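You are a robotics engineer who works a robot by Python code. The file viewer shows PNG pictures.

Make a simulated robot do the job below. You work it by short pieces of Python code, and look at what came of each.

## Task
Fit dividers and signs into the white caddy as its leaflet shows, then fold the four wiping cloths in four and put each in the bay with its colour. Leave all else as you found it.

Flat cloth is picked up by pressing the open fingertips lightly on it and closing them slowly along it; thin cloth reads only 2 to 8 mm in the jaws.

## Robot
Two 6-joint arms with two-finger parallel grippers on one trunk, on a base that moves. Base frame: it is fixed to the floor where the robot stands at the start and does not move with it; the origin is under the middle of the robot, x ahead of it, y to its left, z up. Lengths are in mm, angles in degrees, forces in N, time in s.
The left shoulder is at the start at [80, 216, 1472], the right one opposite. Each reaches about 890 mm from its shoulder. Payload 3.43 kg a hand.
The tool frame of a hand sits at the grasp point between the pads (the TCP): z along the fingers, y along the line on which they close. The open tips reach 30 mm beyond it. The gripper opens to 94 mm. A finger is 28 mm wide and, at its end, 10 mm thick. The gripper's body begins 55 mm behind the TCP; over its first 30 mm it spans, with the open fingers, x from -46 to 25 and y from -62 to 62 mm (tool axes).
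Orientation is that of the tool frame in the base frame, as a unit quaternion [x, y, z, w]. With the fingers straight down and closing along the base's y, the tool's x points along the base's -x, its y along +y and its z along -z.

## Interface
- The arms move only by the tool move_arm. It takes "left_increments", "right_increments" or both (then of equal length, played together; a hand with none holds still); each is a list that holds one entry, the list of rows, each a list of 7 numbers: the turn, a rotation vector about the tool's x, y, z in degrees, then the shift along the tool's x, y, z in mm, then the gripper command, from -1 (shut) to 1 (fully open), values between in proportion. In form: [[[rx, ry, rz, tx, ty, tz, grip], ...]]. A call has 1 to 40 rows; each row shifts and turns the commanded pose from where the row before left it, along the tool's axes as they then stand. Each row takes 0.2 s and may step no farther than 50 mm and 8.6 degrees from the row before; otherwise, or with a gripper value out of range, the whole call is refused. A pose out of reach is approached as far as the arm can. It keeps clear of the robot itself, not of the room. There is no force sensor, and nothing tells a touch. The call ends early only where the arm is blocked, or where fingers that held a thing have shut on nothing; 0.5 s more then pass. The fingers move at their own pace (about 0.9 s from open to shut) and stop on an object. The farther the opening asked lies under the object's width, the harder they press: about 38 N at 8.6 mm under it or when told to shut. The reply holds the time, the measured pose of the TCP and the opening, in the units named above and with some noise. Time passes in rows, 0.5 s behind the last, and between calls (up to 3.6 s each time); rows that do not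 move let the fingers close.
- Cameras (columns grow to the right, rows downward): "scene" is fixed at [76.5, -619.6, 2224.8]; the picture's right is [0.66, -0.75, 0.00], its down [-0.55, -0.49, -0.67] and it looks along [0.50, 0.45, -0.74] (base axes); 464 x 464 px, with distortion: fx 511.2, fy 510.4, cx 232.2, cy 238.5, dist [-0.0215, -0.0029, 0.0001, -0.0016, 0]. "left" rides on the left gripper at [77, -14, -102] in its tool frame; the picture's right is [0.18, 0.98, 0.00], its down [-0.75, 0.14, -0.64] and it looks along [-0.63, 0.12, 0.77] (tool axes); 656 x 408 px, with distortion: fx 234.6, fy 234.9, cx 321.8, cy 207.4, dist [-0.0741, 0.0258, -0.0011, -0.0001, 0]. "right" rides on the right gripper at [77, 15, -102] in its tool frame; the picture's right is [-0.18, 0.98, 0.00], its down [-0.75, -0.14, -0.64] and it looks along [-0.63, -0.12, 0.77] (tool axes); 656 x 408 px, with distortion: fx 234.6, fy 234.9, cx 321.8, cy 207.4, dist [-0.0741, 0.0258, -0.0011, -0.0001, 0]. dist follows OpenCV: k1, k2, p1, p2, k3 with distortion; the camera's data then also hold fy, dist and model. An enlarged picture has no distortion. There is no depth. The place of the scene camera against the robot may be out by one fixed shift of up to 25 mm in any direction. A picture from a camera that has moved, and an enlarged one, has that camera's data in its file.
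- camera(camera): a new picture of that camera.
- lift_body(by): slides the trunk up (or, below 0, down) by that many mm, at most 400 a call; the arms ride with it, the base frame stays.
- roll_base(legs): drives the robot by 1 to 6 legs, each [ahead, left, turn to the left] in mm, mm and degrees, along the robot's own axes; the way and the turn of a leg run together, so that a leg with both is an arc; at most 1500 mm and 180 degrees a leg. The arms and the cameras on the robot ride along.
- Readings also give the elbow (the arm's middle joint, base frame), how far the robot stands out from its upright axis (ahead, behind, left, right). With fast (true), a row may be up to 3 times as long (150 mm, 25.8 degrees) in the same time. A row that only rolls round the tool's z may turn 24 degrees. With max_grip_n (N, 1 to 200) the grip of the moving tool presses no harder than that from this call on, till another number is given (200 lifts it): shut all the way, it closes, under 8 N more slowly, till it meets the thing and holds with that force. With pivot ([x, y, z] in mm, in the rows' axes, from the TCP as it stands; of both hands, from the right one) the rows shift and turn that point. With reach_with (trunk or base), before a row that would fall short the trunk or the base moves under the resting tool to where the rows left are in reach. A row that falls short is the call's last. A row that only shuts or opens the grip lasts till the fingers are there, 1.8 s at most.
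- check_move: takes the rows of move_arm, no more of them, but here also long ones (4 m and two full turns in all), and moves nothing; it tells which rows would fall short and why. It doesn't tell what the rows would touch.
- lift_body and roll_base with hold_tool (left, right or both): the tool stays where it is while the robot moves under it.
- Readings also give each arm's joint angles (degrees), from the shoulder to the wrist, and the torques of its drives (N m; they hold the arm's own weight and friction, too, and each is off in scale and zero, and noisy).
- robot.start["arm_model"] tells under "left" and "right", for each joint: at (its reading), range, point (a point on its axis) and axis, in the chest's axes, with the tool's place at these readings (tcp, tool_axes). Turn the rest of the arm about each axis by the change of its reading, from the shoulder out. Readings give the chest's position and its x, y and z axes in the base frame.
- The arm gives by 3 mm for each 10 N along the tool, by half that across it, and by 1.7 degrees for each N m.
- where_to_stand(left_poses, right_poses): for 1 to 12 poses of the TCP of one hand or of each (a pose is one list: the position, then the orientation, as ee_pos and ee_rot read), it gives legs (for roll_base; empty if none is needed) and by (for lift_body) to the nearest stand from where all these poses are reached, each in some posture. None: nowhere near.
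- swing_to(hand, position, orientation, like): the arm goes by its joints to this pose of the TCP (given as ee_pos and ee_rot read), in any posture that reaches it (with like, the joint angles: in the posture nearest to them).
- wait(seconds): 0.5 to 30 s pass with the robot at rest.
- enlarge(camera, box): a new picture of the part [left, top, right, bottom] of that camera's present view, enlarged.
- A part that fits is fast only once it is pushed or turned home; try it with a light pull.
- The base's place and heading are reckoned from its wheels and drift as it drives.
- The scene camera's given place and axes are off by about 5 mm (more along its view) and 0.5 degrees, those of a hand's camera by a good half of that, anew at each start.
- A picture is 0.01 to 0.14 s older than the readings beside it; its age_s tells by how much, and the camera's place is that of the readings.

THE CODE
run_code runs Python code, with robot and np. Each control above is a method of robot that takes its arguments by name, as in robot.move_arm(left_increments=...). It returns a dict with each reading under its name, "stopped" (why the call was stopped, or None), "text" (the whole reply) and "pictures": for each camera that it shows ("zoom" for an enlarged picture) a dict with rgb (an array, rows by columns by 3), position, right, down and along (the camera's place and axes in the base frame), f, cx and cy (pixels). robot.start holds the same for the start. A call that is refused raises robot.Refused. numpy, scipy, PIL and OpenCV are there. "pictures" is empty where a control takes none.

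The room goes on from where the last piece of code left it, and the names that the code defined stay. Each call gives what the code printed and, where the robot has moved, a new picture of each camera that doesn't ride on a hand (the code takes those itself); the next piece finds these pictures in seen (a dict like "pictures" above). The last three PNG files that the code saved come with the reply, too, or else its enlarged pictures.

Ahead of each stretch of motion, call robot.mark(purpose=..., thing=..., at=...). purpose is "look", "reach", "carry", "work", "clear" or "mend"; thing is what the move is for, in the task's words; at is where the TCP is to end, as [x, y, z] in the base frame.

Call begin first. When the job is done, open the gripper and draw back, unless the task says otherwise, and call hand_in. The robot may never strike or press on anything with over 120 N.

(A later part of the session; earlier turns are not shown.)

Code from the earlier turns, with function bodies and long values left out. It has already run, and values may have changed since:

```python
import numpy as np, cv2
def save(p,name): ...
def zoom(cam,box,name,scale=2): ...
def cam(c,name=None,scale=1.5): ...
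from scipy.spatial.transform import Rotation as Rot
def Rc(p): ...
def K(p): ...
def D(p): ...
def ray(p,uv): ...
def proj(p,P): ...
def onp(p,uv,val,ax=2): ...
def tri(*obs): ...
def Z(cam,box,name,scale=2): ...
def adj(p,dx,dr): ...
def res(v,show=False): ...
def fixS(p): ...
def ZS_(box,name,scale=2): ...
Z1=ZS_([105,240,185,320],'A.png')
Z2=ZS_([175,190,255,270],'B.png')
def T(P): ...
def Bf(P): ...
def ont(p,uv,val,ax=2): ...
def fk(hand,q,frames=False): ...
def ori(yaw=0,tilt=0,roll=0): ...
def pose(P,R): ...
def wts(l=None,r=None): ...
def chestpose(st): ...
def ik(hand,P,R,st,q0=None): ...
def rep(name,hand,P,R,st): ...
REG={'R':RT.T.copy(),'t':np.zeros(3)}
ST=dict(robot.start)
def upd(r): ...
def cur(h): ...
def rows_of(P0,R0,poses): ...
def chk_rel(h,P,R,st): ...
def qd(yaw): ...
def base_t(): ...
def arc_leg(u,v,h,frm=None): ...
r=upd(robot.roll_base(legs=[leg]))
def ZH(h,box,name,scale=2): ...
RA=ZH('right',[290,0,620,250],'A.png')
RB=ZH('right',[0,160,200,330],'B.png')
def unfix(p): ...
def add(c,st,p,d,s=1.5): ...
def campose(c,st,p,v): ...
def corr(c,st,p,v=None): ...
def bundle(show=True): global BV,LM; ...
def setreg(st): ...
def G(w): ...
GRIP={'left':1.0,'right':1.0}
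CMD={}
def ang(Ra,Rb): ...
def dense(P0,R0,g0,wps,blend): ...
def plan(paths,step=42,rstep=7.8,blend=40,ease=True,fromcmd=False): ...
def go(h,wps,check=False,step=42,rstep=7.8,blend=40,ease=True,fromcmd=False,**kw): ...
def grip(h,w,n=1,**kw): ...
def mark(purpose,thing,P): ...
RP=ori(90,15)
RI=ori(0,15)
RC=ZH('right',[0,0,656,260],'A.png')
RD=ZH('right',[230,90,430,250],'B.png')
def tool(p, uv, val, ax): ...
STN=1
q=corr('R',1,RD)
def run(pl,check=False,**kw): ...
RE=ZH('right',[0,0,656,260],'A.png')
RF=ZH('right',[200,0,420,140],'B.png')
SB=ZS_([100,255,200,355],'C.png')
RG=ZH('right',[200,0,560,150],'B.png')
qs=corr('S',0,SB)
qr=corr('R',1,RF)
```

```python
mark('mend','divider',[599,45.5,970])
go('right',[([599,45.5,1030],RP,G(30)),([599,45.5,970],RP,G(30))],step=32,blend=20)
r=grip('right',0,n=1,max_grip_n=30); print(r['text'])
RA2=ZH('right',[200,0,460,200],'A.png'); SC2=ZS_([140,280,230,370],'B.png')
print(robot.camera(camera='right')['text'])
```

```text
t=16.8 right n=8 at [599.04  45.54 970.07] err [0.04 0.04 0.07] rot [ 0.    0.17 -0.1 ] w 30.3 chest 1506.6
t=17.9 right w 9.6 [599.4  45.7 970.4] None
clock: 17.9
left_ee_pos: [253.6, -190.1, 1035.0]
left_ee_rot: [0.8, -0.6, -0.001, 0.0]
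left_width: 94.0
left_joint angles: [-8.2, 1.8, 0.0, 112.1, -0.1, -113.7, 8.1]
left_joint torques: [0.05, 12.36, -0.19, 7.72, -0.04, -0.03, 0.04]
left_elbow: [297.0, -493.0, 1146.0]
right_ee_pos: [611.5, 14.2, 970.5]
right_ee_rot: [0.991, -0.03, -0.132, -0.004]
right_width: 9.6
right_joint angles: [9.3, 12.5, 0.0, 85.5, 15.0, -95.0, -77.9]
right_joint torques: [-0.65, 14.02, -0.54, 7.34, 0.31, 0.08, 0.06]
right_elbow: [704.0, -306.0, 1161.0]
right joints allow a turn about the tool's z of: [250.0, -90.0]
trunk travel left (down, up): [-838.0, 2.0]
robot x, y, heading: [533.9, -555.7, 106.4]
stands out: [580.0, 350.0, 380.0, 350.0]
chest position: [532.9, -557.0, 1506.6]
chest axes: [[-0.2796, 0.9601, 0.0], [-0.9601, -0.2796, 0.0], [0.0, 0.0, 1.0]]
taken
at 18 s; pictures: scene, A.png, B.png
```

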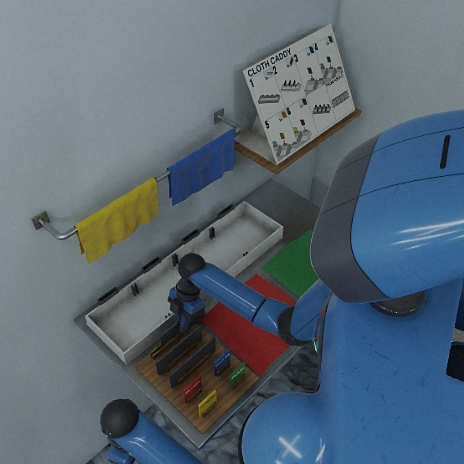

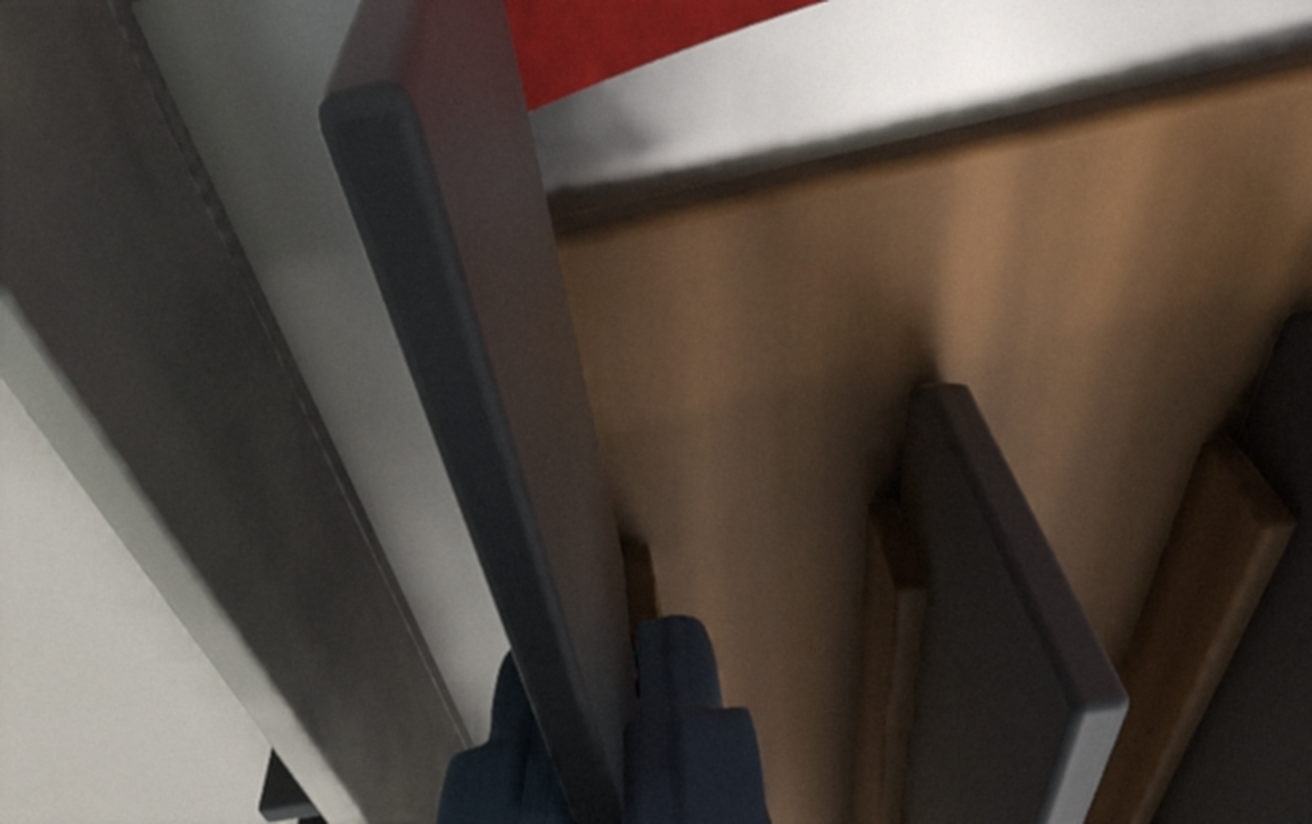

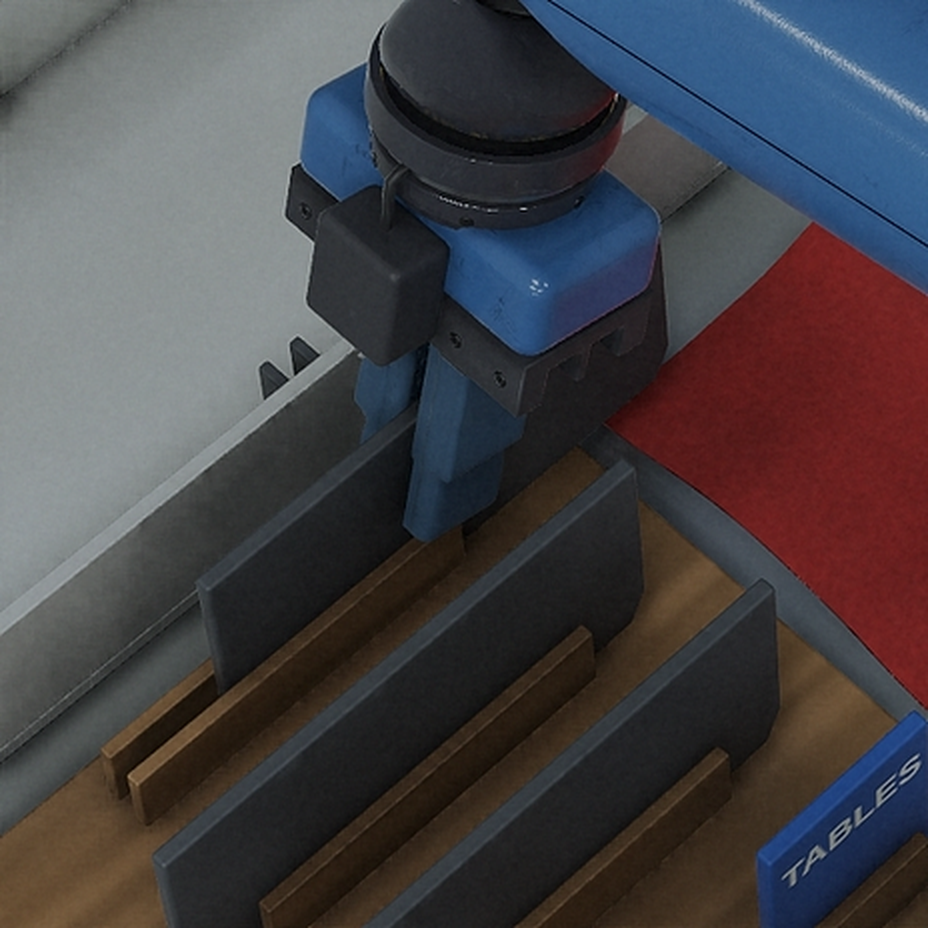

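```python
q=corr('R',1,RA2)
print([onp(q,uv,982) for uv in [(319,112),(415,98),(364,84),(513,655),(585,690)]])
print('tip',tool(RA2,(640,622),30,2),tool(RA2,(640,622),14,0),'step',tool(RA2,(655,712),14,0),tool(RA2,(625,735),14,0))
print('RD step',tool(RD,(724,420),14,0),tool(RD,(720,430),14,0),tool(RD,(765,780),14,0),tool(RD,(460,475),14,0),tool(RD,(435,800),14,0),tool(RD,(885,402),14,0),tool(RD,(500,622),-14,0),tool(RD,(510,640),-14,0))
r=upd(robot.wait(seconds=0.5)); print(ST['right_width'],ST['right_joint torques'])
RA3=ZH('right',[280,120,380,185],'A.png')
```

```text
[array([683.7,  47.8, 982. ]), array([683.2,  42.2, 982. ]), array([684.4,  44.8, 982. ]), array([641.7,  48.5, 982. ]), array([635.6,  42.9, 982. ])]
tip [13.7  5.9 30. ] [14.   6.  29.3] step [14.   7.5  2.7] [14.   3.5 -1.6]
RD step [14.  14.4  1.5] [14.  13.9 -0.2] [ 14.   13.6 -46. ] [ 14.  -12.6  -0.6] [ 14.  -10.2 -43.8] [14.  30.1 -0.1] [-14.  -16.3   9.5] [-14.  -14.8   5.8]
9.6 [-0.18, 13.81, -0.34, 7.64, 0.39, 0.18, -0.05]
at 18 s; pictures: scene, A.png
```

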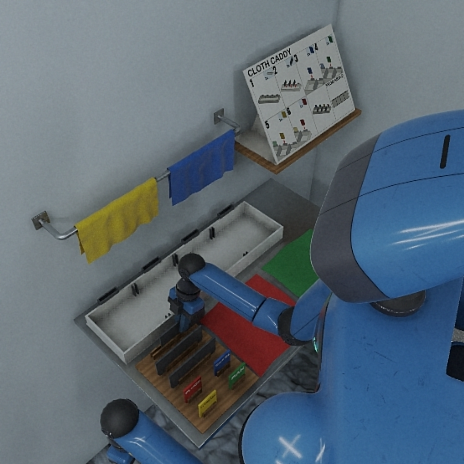

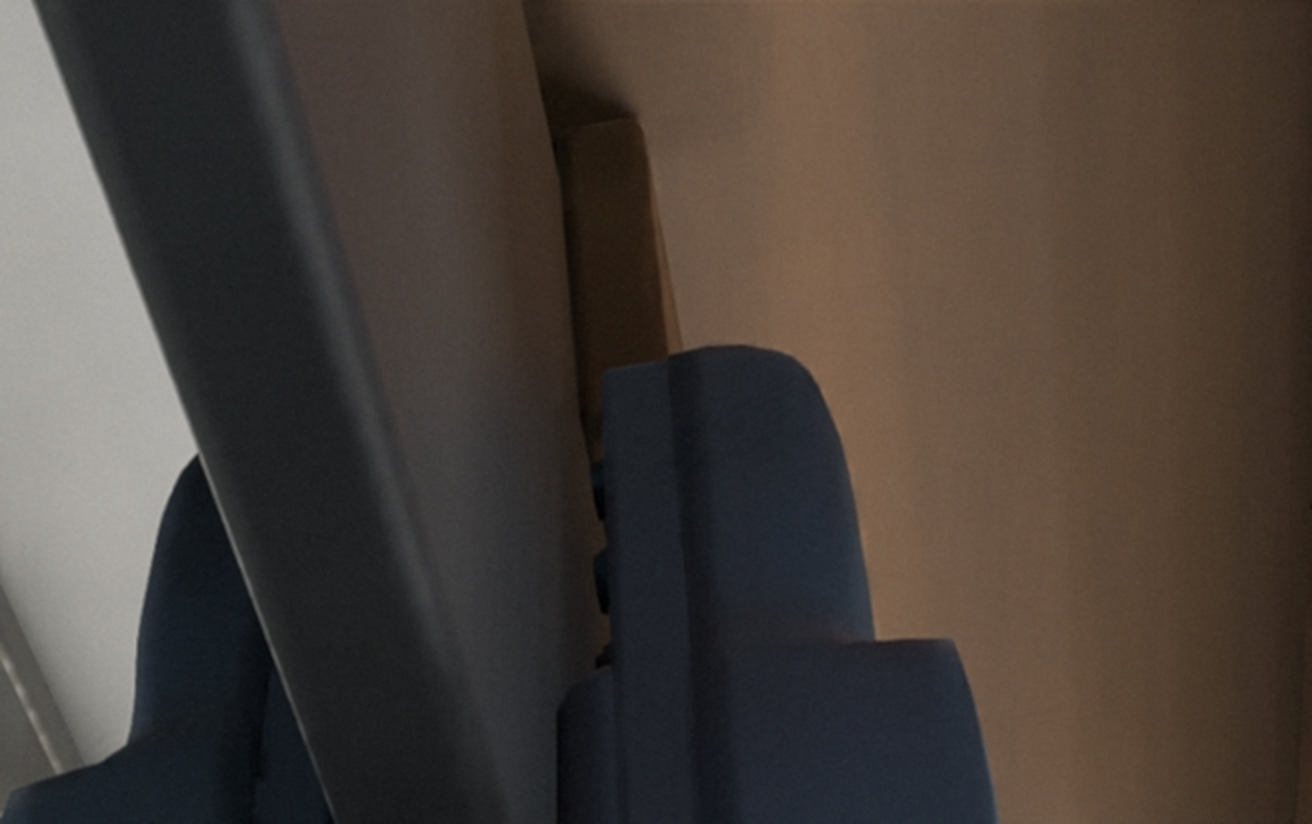

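```python
print('before',tool(RA2,(364,92),0,1))
mark('carry','divider',[588,175,972])
go('right',[([599,45.5,1056],RP)],step=22,max_grip_n=200)
RA4=ZH('right',[200,0,460,200],'A.png'); SC3=ZS_([140,270,230,360],'B.png')
```

```text
before [ 78.7  -0.  -30.5]
t=19.8 right n=5 at [ 598.17   45.09 1055.47] err [-0.83 -0.41 -0.53] rot [ 0.    0.17 -0.1 ] w 9.6 chest 1506.5
at 20 s; pictures: scene, A.png, B.png
```

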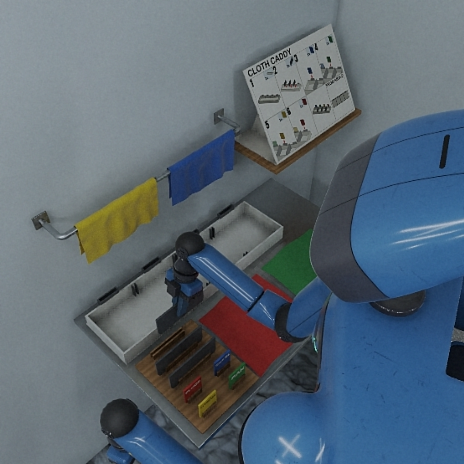

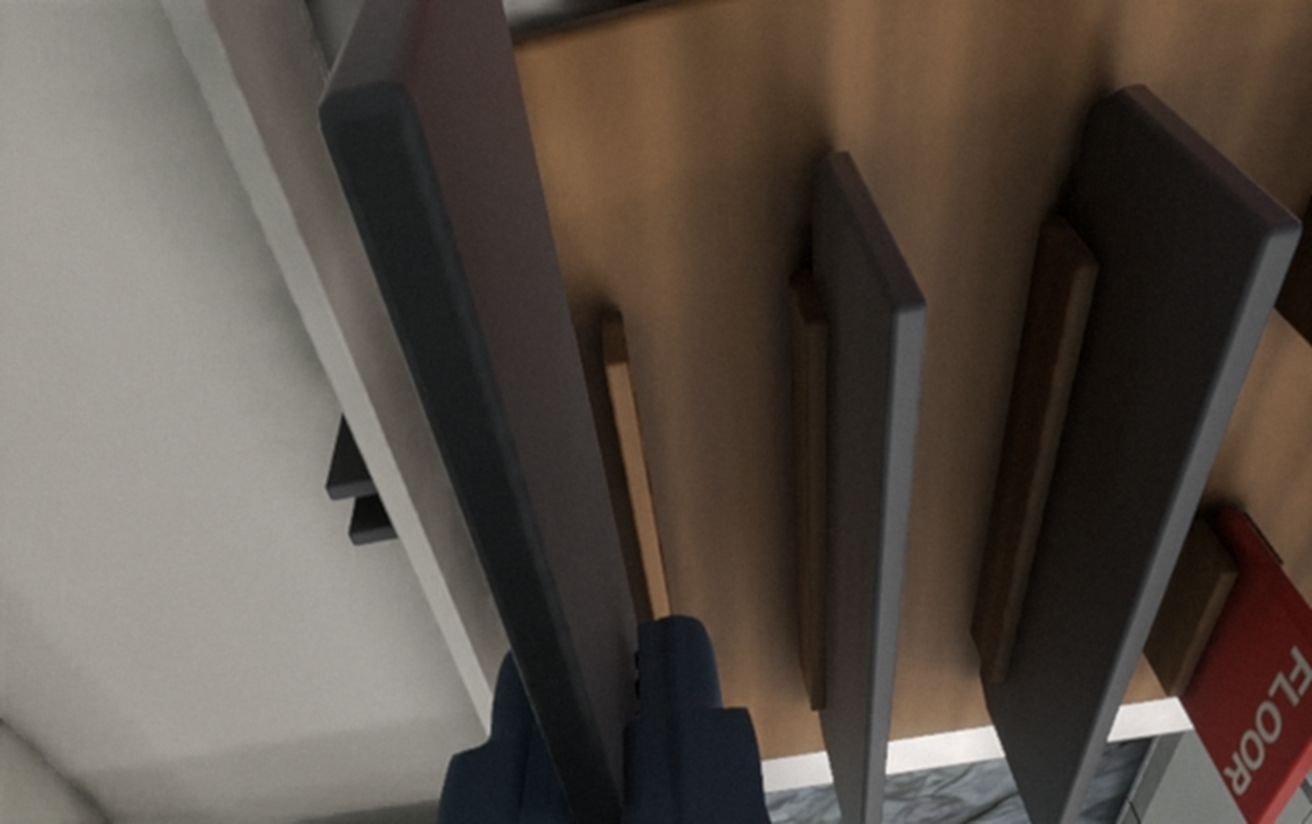

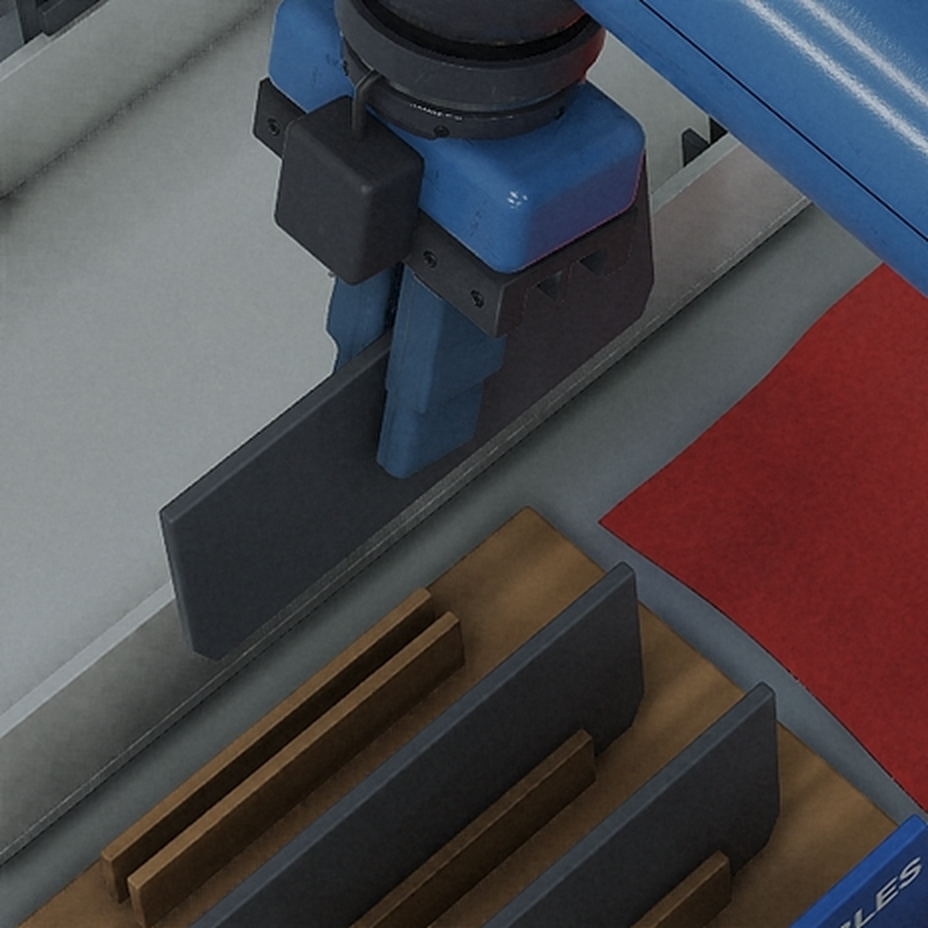

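```python
go('right',[([588,125,1042],RI)])
RH=ZH('right',[0,0,656,260],'A.png'); RJ=ZH('right',[240,0,400,100],'B.png'); SD=ZS_([110,255,190,335],'C.png')
```

```text
t=22.8 right n=13 at [ 587.84  125.12 1042.37] err [-0.16  0.12  0.37] rot [ 0.2  -0.15  0.25] w 9.6 chest 1506.5
at 23 s; pictures: scene, A.png, B.png, C.png
```

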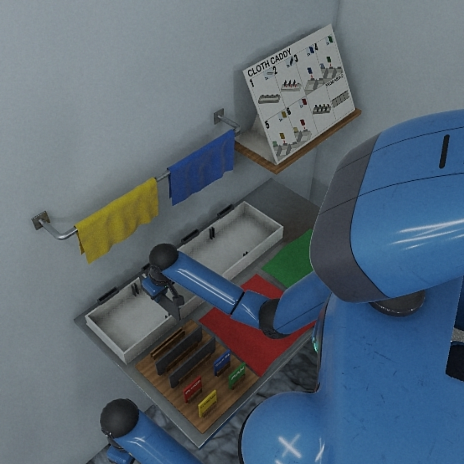

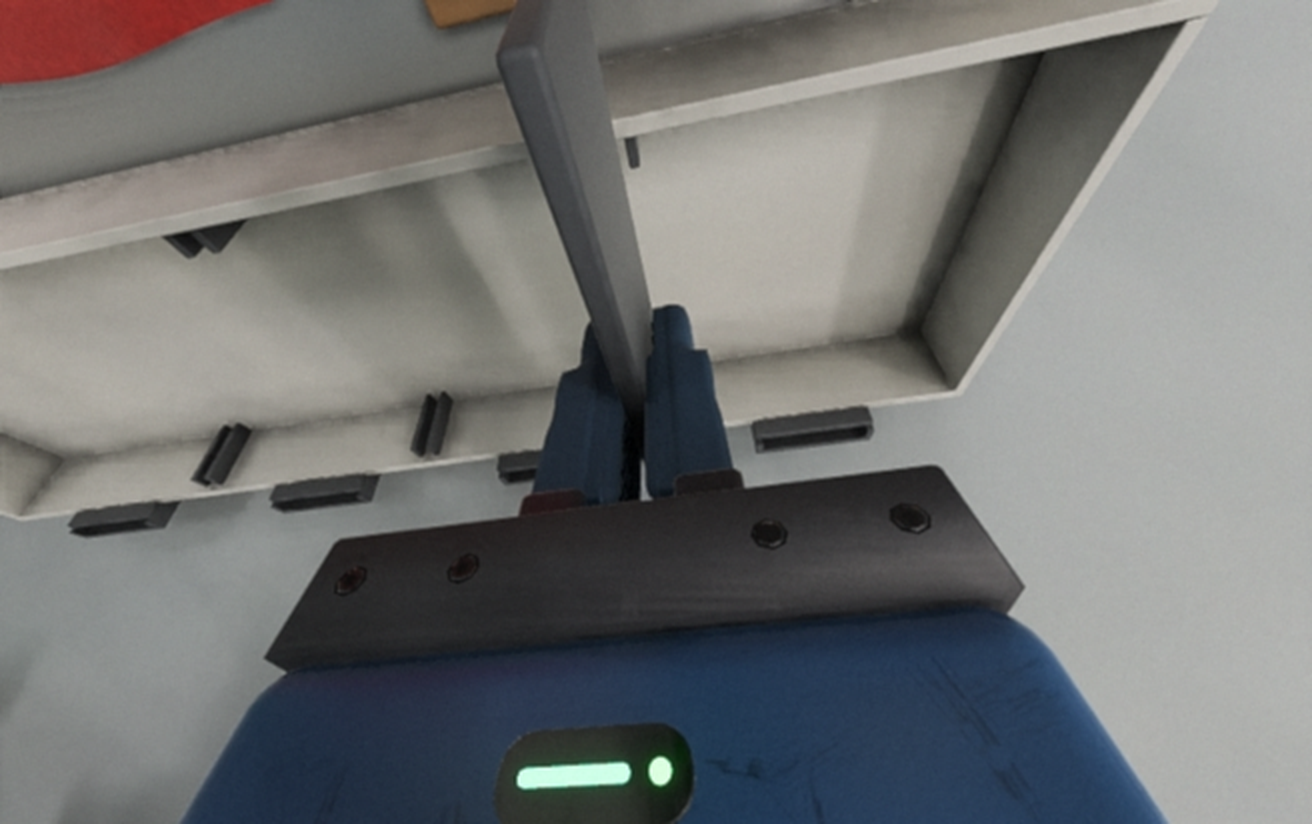

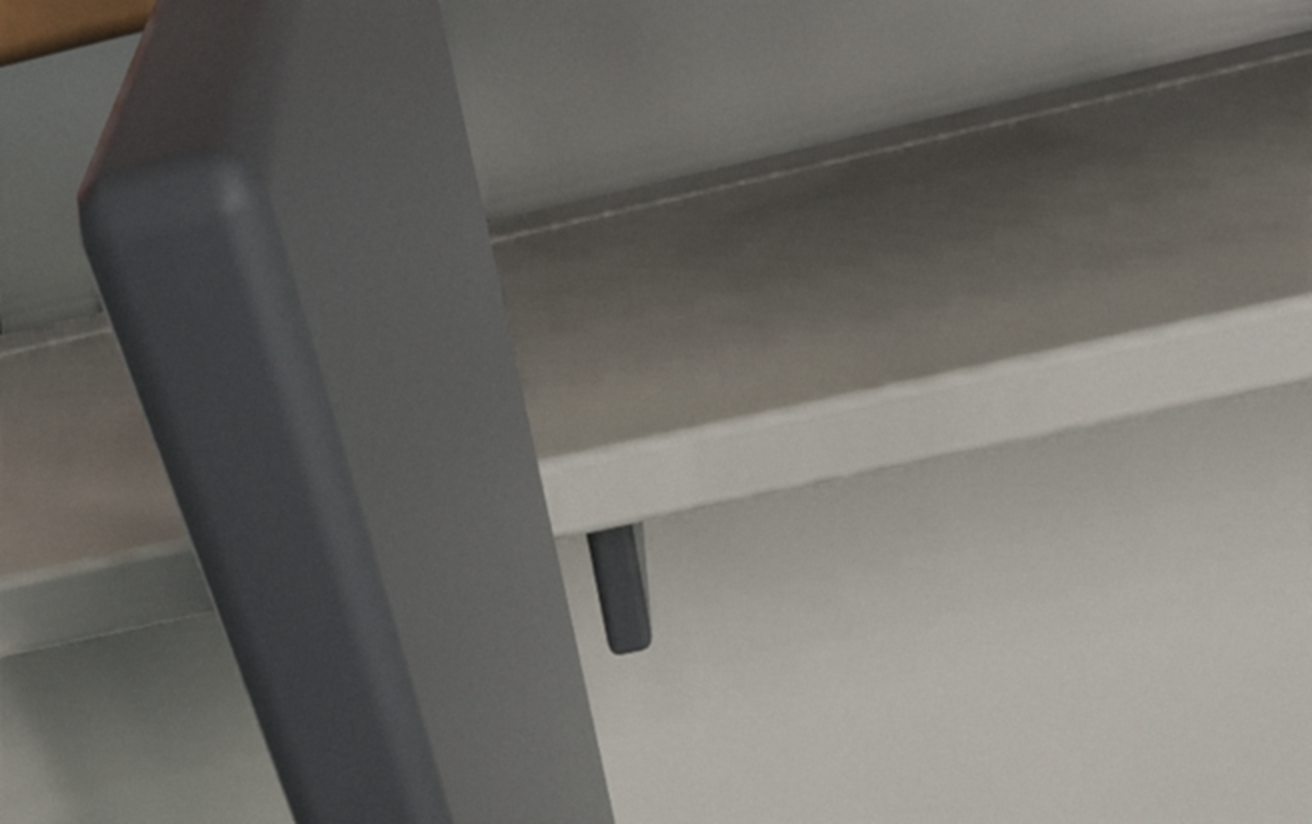

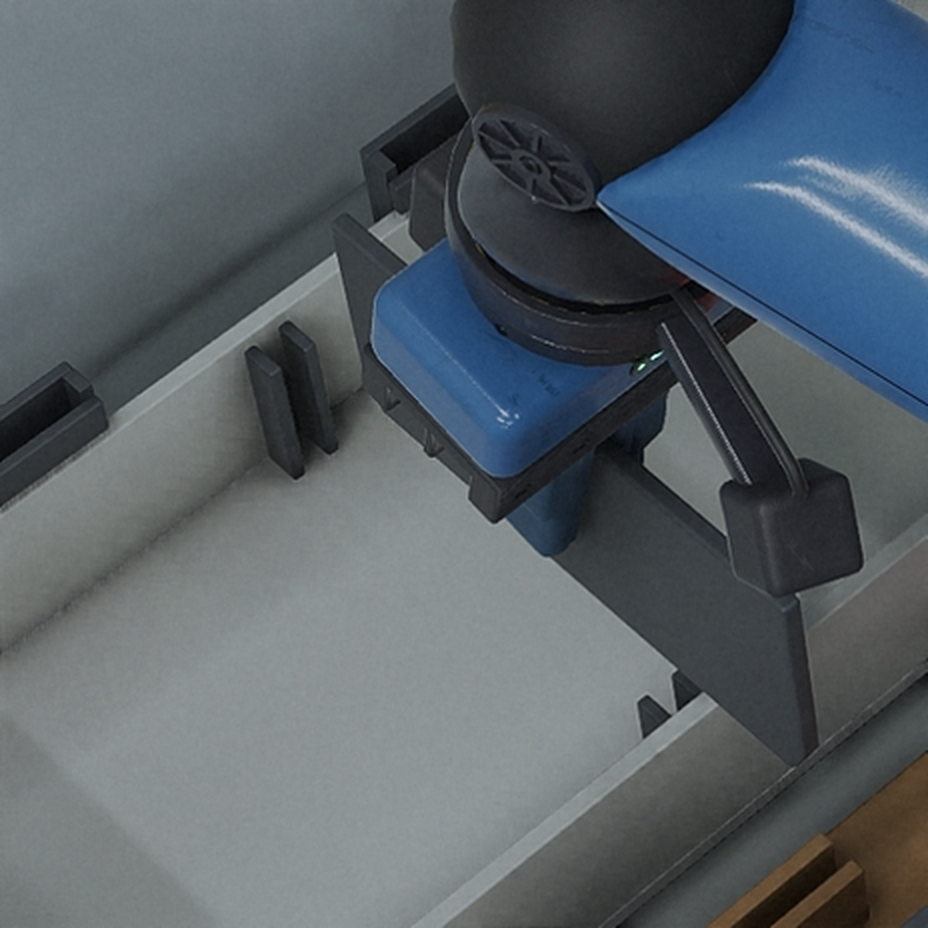

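```python
RK=ZH('right',[150,150,290,250],'A.png'); RL=ZH('right',[350,140,500,240],'B.png'); RM=ZH('right',[40,160,200,270],'C.png')
```

```text
at 23 s; pictures: A.png, B.png, C.png
```

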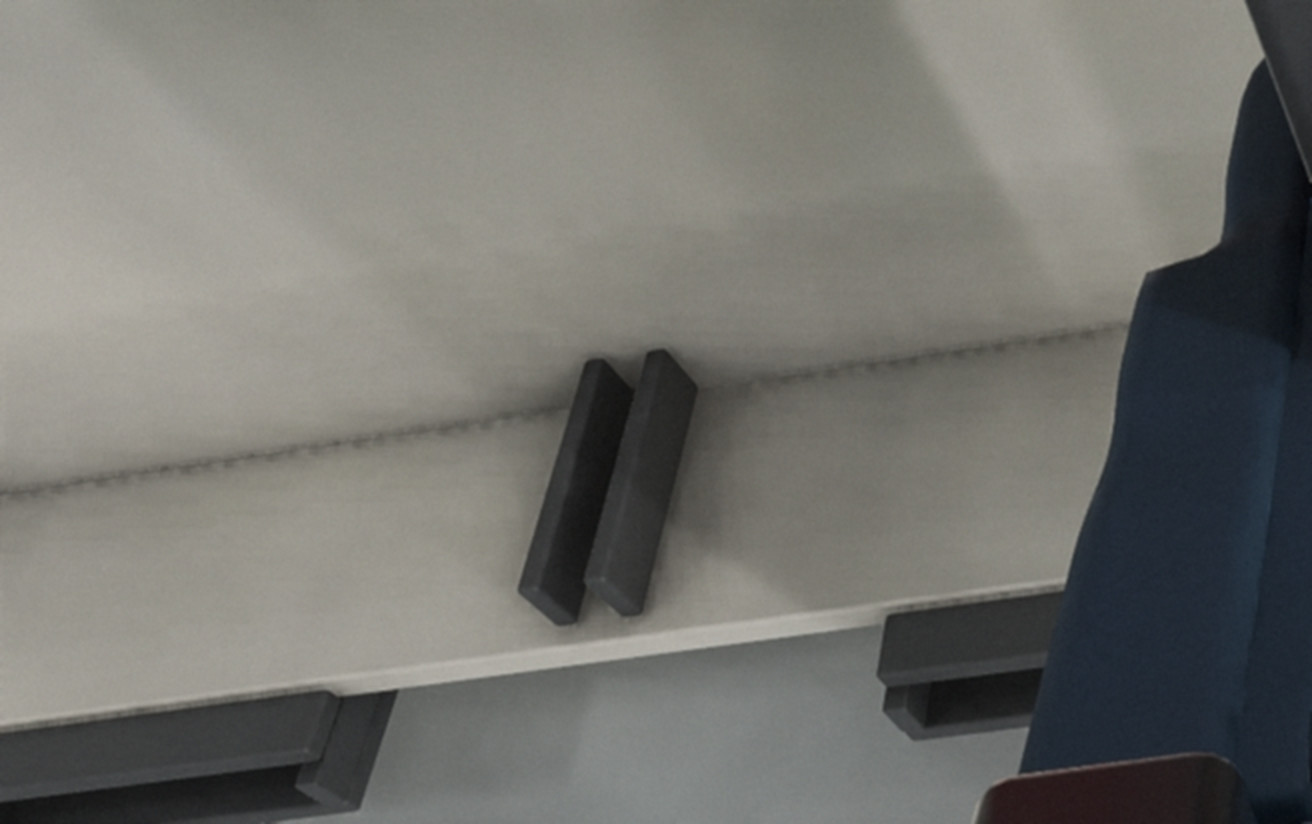

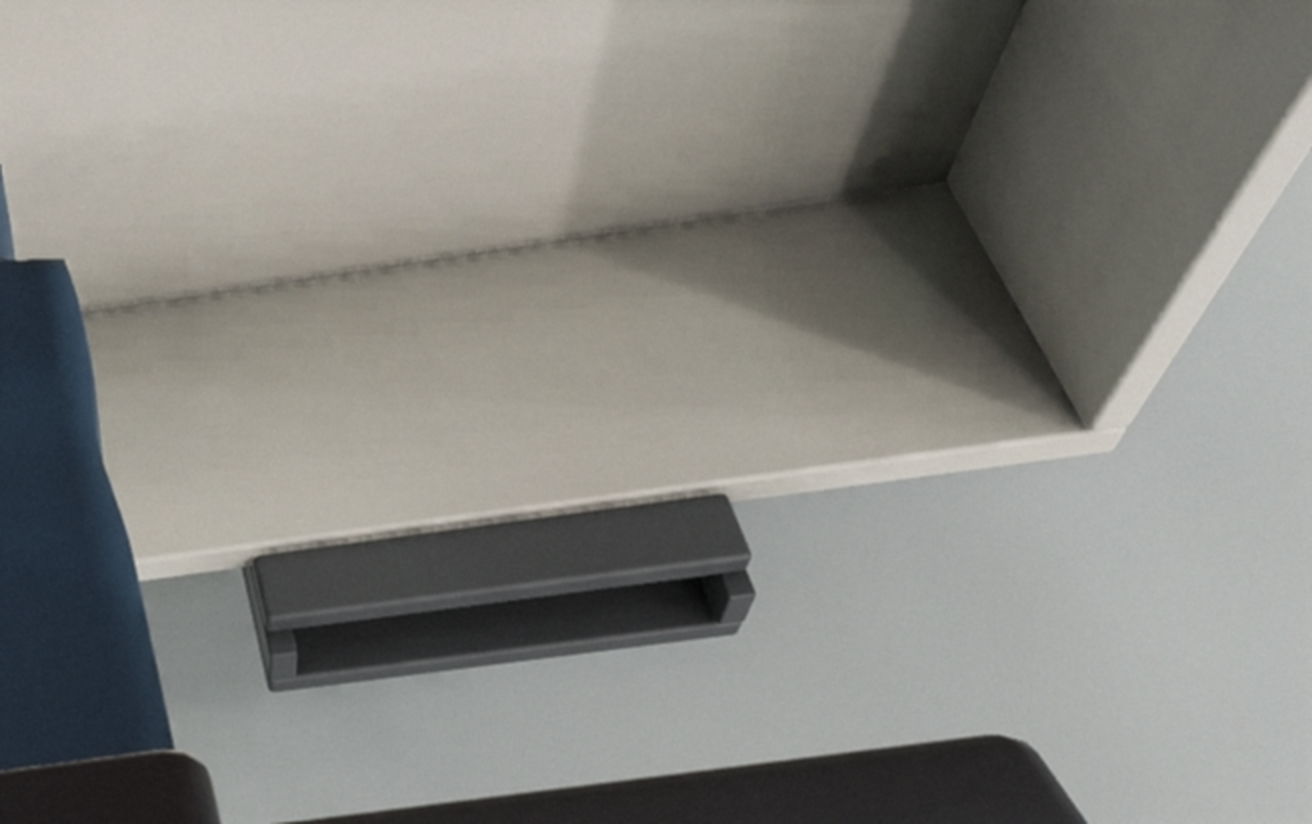

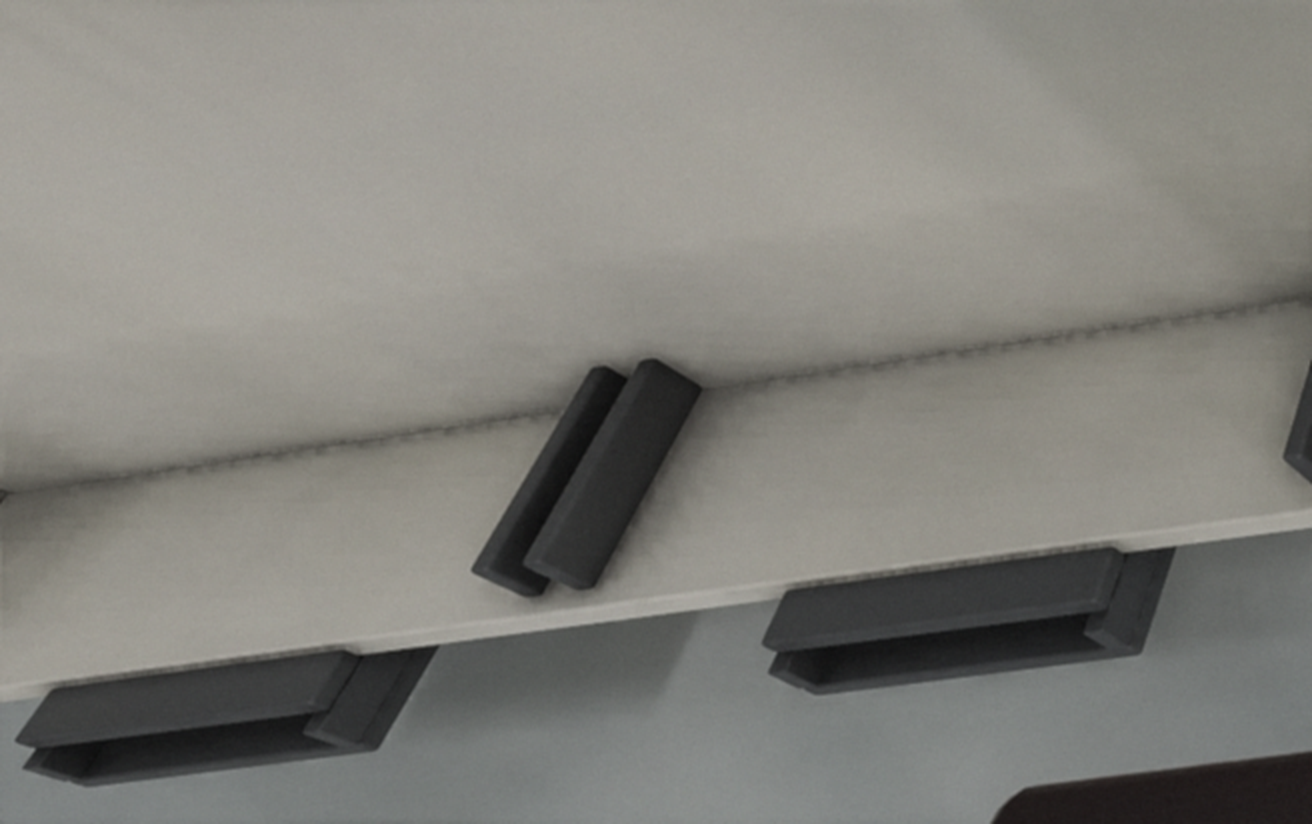

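```python
add('R',1,RF,dict(s1fa=(434,546),s1fb=(367,489),bbn=(1116,787)),3)
add('R',1,RA4,dict(s1fa=(351,538),s1fb=(329,492),d2f=(908,306),d3f=(1286,225)),3)
add('R',1,RJ,dict(s1fa=(631,652)),4)
add('R',1,RK,dict(s2ba=(631,613),s2bb=(566,622),h2f=(917,740),h3n=(360,809)),4)
add('R',1,RM,dict(s3ba=(584,587),s3bb=(533,594),h3n=(1141,654),h3f=(818,694),h4n=(377,750),h4f=(86,786)),4)
add('R',1,RL,dict(h1f=(272,691),h1n=(738,633),cbn_in=(1092,428)),4)
add('R',1,RE,dict(h2f=(76,305),h2n=(262,374),h1n=(531,471),cfn=(779,363)),2)
add('R',1,RC,dict(h1f=(80,380),cbn_in=(341,472)),2)
add('R',1,RG,dict(cfn=(686,657)),2.5)
add('S',0,Z1,dict(s2ba=(782,178),s2bb=(813,156),h1f=(121,538),h2f=(613,185),h2n=(419,326),s1fa=(703,873),s1fb=(738,846)),2)
add('S',0,Z2,dict(s3ba=(399.5,446),s3bb=(428.5,426),h3n=(71,574),h3f=(248,448)),2)
bundle(); setreg(1); print(cur('right'))
```

```text
S [  8.2  -10.69  -4.35   0.07   0.13  -0.11] L [ 0.92  0.14 -0.35  0.07  0.03 -0.17] R [ 0.42  0.25  1.37  0.08  0.1  -0.01] st [-3.19  5.47 -0.32  0.87]
d2n [451.8  -9.  982.2] ['L0:0.4', 'R0:0.6', 'S0:0.6', 'R1:1.0']
d2f [620.7  -8.9 981.8] ['L0:0.4', 'R0:1.2', 'S0:0.2', 'R1:1.3', 'R1:0.3']
d3f [620.7 -64.1 982. ] ['L0:0.3', 'S0:1.5', 'R1:0.5', 'R1:0.4']
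d1n [451.6  46.  981.9] ['L0:0.4', 'S0:0.3', 'R1:0.5']
cfn [414.5  87.2 960.2] ['L0:0.5', 'S0:0.2', 'R1:1.2', 'R1:0.6']
cfnb [414.3  86.6 903. ] ['L0:0.6', 'S0:0.5']
bbn [426.5  65.4 906. ] ['L0:1.2', 'S0:0.7', 'R1:0.5', 'R1:0.5']
d1f [621.2  46.6 980.9] ['R0:0.0', 'S0:0.0']
d3n [451.5 -63.7 982. ] ['R0:0.7', 'S0:0.5', 'R1:0.8', 'R1:0.8']
bbf [644.9  64.  907.5] ['S0:0.2', 'R1:0.2']
r1 [658.5  48.9 899.5] ['S0:0.2', 'R1:0.3']
bn [ 561.2 -122.3  980.7] ['S0:0.8', 'R1:1.0', 'R1:1.0']
bf [ 619.7 -122.6  981.2] ['S0:0.4', 'R1:0.3']
rn [ 450.9 -121.9  981.2] ['S0:0.5', 'R1:0.4', 'R1:1.4']
rf [ 510.  -122.4  981.4] ['S0:0.1', 'R1:0.2', 'R1:0.3']
yn [ 451.8 -177.6  979.7] ['S0:0.2', 'R1:0.3']
yf [ 509.8 -179.3  982. ] ['S0:0.4', 'R1:0.3']
cbf_in [1093.1  261.5  958.4] ['S0:0.1', 'R1:0.1']
h4f [1041.8  278.2  975.2] ['S0:0.1', 'R1:0.5', 'R1:0.5']
h4n [973.9 279.1 974.4] ['S0:0.3', 'R1:0.4', 'R1:0.1']
cbf_fl [1091.2  260.4  908.9] ['S0:0.1', 'R1:0.1']
r2 [912.8  38.6 905.6] ['S0:0.7', 'R1:0.2']
g1 [942.8  46.3 901.3] ['S0:1.9', 'R1:0.4']
s1fa [582.  103.  955.2] ['R1:0.5', 'R1:0.5', 'R1:0.4', 'S0:0.5']
s1fb [593.7 102.8 955.3] ['R1:0.4', 'R1:0.3', 'S0:0.5']
s2ba [751.6 263.6 953.2] ['R1:0.2', 'S0:0.2']
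s2bb [762.9 263.2 953.5] ['R1:0.2', 'S0:0.2']
h2f [706.8 280.9 974.1] ['R1:0.4', 'R1:0.1', 'S0:0.3']
h3n [806.3 280.1 974.1] ['R1:0.3', 'R1:0.2', 'S0:0.2']
s3ba [918.6 261.7 954.5] ['R1:0.7', 'S0:0.6']
s3bb [930.3 261.7 954.3] ['R1:0.4', 'S0:0.4']
h3f [875.  279.6 974.1] ['R1:0.2', 'S0:0.2']
h1f [538.3 281.2 974.2] ['R1:0.3', 'R1:0.2', 'S0:0.1']
h1n [477.1 262.6 984.9] ['R1:0.1', 'R1:0.4']
cbn_in [419.5 263.2 958.2] ['R1:0.5', 'R1:1.0']
h2n [637.6 279.8 975.1] ['R1:0.0', 'S0:0.0']
(array([ 587.5,  125.4, 1042.2]), array([[ 0. , -1. ,  0. ],
       [-1. , -0. ,  0.3],
       [-0.3, -0. , -1. ]]))
at 23 s; pictures: none, as the robot has not moved
```

```python
with np.printoptions(precision=2):
    q=corr('R',1,RH); qj=corr('R',1,RJ)
    a=[onp(q,uv,959) for uv in [(0,270),(520,160),(640,134),(1185,21)]]; print('front inner',a, np.degrees(np.polyfit([p[0] for p in a],[p[1] for p in a],1)[0]))
    a=[onp(corr('R',1,RL),(140,581),959),onp(corr('R',1,RL),(1113,451),959),onp(corr('R',1,RK),(400,688),959),onp(corr('R',1,RK),(880,625),959),onp(corr('R',1,RM),(0,703),959),onp(corr('R',1,RM),(440,646),959)]
    print('back outer',a,np.degrees(np.polyfit([p[0] for p in a],[p[1] for p in a],1)[0]))
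    print('end wall outer',onp(q,(1219,5),959),onp(corr('R',1,RL),(1113,451),959))
    print('rib a',[onp(qj,uv,955.2) for uv in [(586,533),(632,525),(610,650),(650,645)]])
    P,R=cur('right')
    zb=P[2]-(970.3-905.5); zt_=P[2]+(982-970.3)
    print('plate bottom edge',[onp(qj,uv,zb+.7) for uv in [(440,0),(540,462),(614,823)]],[onp(q,uv,zb+.7) for uv in [(591,0),(652,308)]])
    print('plate top edge L',[onp(qj,uv,zt_-.7) for uv in [(85,250),(192,545),(295,823)]],[onp(q,uv,zt_-.7) for uv in [(590,322),(618,400)]])
    print('plate near end',onp(qj,(175,170),zt_))
    print(P,R, Rot.from_matrix(R@RI.T).as_rotvec(degrees=True))
    print('scene far top',ont(unfix(SD) if 0 else SD,(338,217),zt_), onp(corr('S',0,SD),(338,217),P[0],0), onp(corr('S',0,SD),(795,597),P[0],0),onp(corr('S',0,SD),(796,766),P[0]-3,0))
```

```text
front inner [array([830.63,  90.07, 959.  ]), array([618.98,  90.82, 959.  ]), array([578.13,  90.79, 959.  ]), array([420.22,  91.96, 959.  ])] -0.2554173273899486
back outer [array([556.12, 268.76, 959.  ]), array([414.78, 269.25, 959.  ]), array([794.68, 267.71, 959.  ]), array([709.43, 268.35, 959.  ]), array([1060.21,  266.98,  959.  ]), array([956.08, 267.99, 959.  ])] -0.17857372465463653
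end wall outer [413.32  89.77 959.  ] [414.78 269.25 959.  ]
rib a [array([583.78,  92.65, 955.2 ]), array([579.86,  92.79, 955.2 ]), array([583.72, 102.35, 955.2 ]), array([580.17, 102.63, 955.2 ])]
plate bottom edge [array([584.46,  53.34, 978.08]), array([584.35,  78.11, 978.08]), array([584.57, 105.11, 978.08])] [array([583.38,  52.82, 978.08]), array([584.41, 146.39, 978.08])]
plate top edge L [array([ 589.86,   41.77, 1053.18]), array([ 589.91,   50.05, 1053.18]), array([ 589.88,   60.02, 1053.18])] [array([ 590.1 ,   82.56, 1053.18]), array([ 590.31,  107.48, 1053.18])]
plate near end [ 586.34   40.32 1053.88]
[ 587.5   125.42 1042.18] [[ 0.   -1.    0.  ]
 [-0.97 -0.    0.26]
 [-0.26 -0.   -0.97]] [ 0.2  -0.15  0.24]
scene far top [ 585.14  207.92 1053.88] [ 587.5   211.37 1052.51] [ 587.5    39.6  1058.02] [584.5   44.82 983.29]
at 23 s; pictures: none, as the robot has not moved
```

```python
def Rz(a): return Rot.from_euler('z',a,degrees=True).as_matrix()
P,R=cur('right'); RIa=Rz(-0.25)@Rot.from_euler('y',0.15,degrees=True).as_matrix()@R
go('right',[([588.5,177.4,1034],RIa),([588.5,177.4,1012],RIa)],step=20,blend=6)
print(ST['right_joint torques'])
RN=ZH('right',[200,0,460,200],'A.png'); SE=ZS_([110,255,190,335],'C.png')
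```

```text
t=24.2 right n=5 at [ 588.97  177.2  1011.18] err [ 0.47 -0.2  -0.82] rot [-0.23 -0.18 -0.17] w 9.6 chest 1506.6
[0.19, 18.62, -0.28, 8.46, -0.11, 0.31, -0.04]
at 24 s; pictures: scene, A.png, C.png
```

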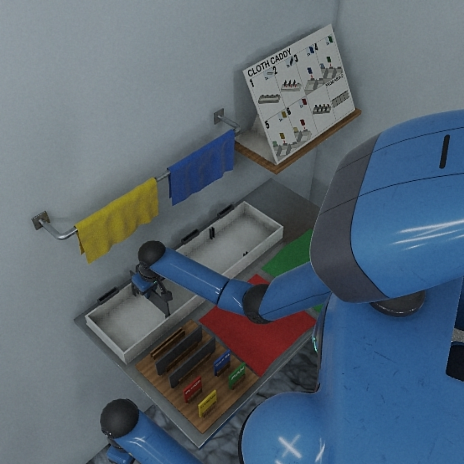

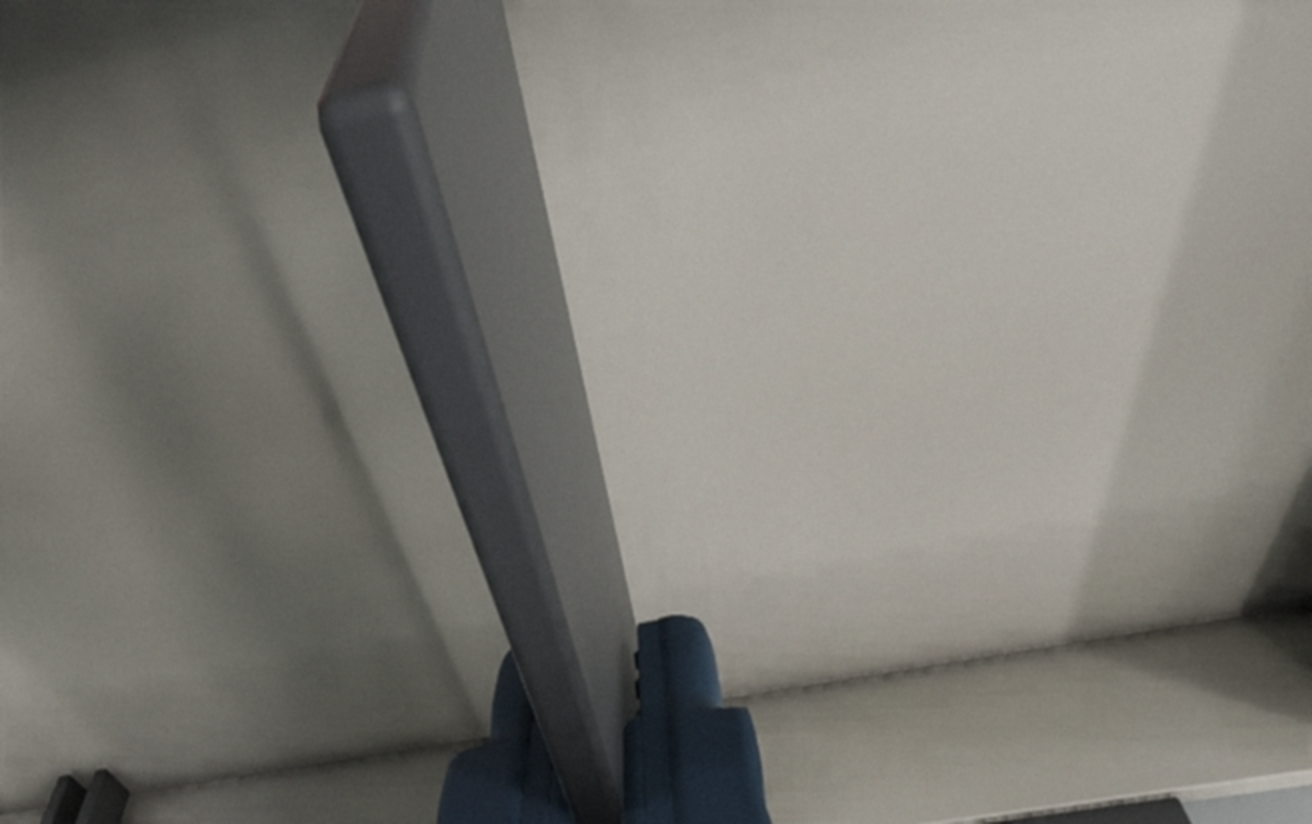

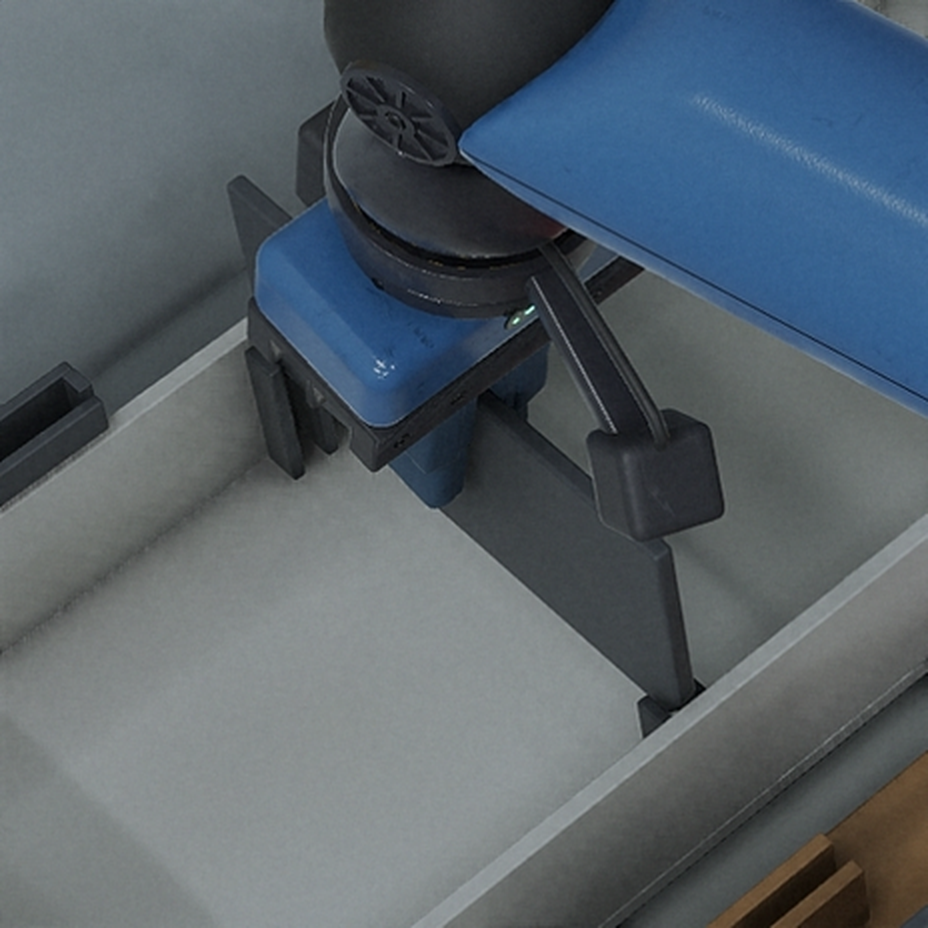

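```python
mark('work','divider',[588.5,177.4,972])
print(ST['right_joint torques'])
go('right',[([588.5,177.4,977],RIa)],step=14,fromcmd=True); print(ST['right_joint torques'])
go('right',[([588.5,177.4,966],RIa)],step=6,fromcmd=True); print(ST['right_joint torques'])
RN=ZH('right',[200,0,460,200],'A.png'); SE=ZS_([110,255,190,335],'C.png')
```

```text
[0.19, 18.62, -0.28, 8.46, -0.11, 0.31, -0.04]
t=25.4 right n=4 at [588.76 177.28 976.68] err [ 0.26 -0.12 -0.32] rot [-0.06 -0.34 -0.19] w 9.6 chest 1506.6
[-0.24, 19.35, -0.21, 8.37, -0.01, 0.26, -0.01]
t=26.2 right n=3 at [588.52 177.97 970.08] err [0.02 0.57 4.08] rot [-0.16 -0.27 -0.09] w 9.6 chest 1506.7
[-0.91, 14.16, -0.2, 4.48, 0.42, -0.17, 0.02]
at 26 s; pictures: scene, A.png, C.png
```

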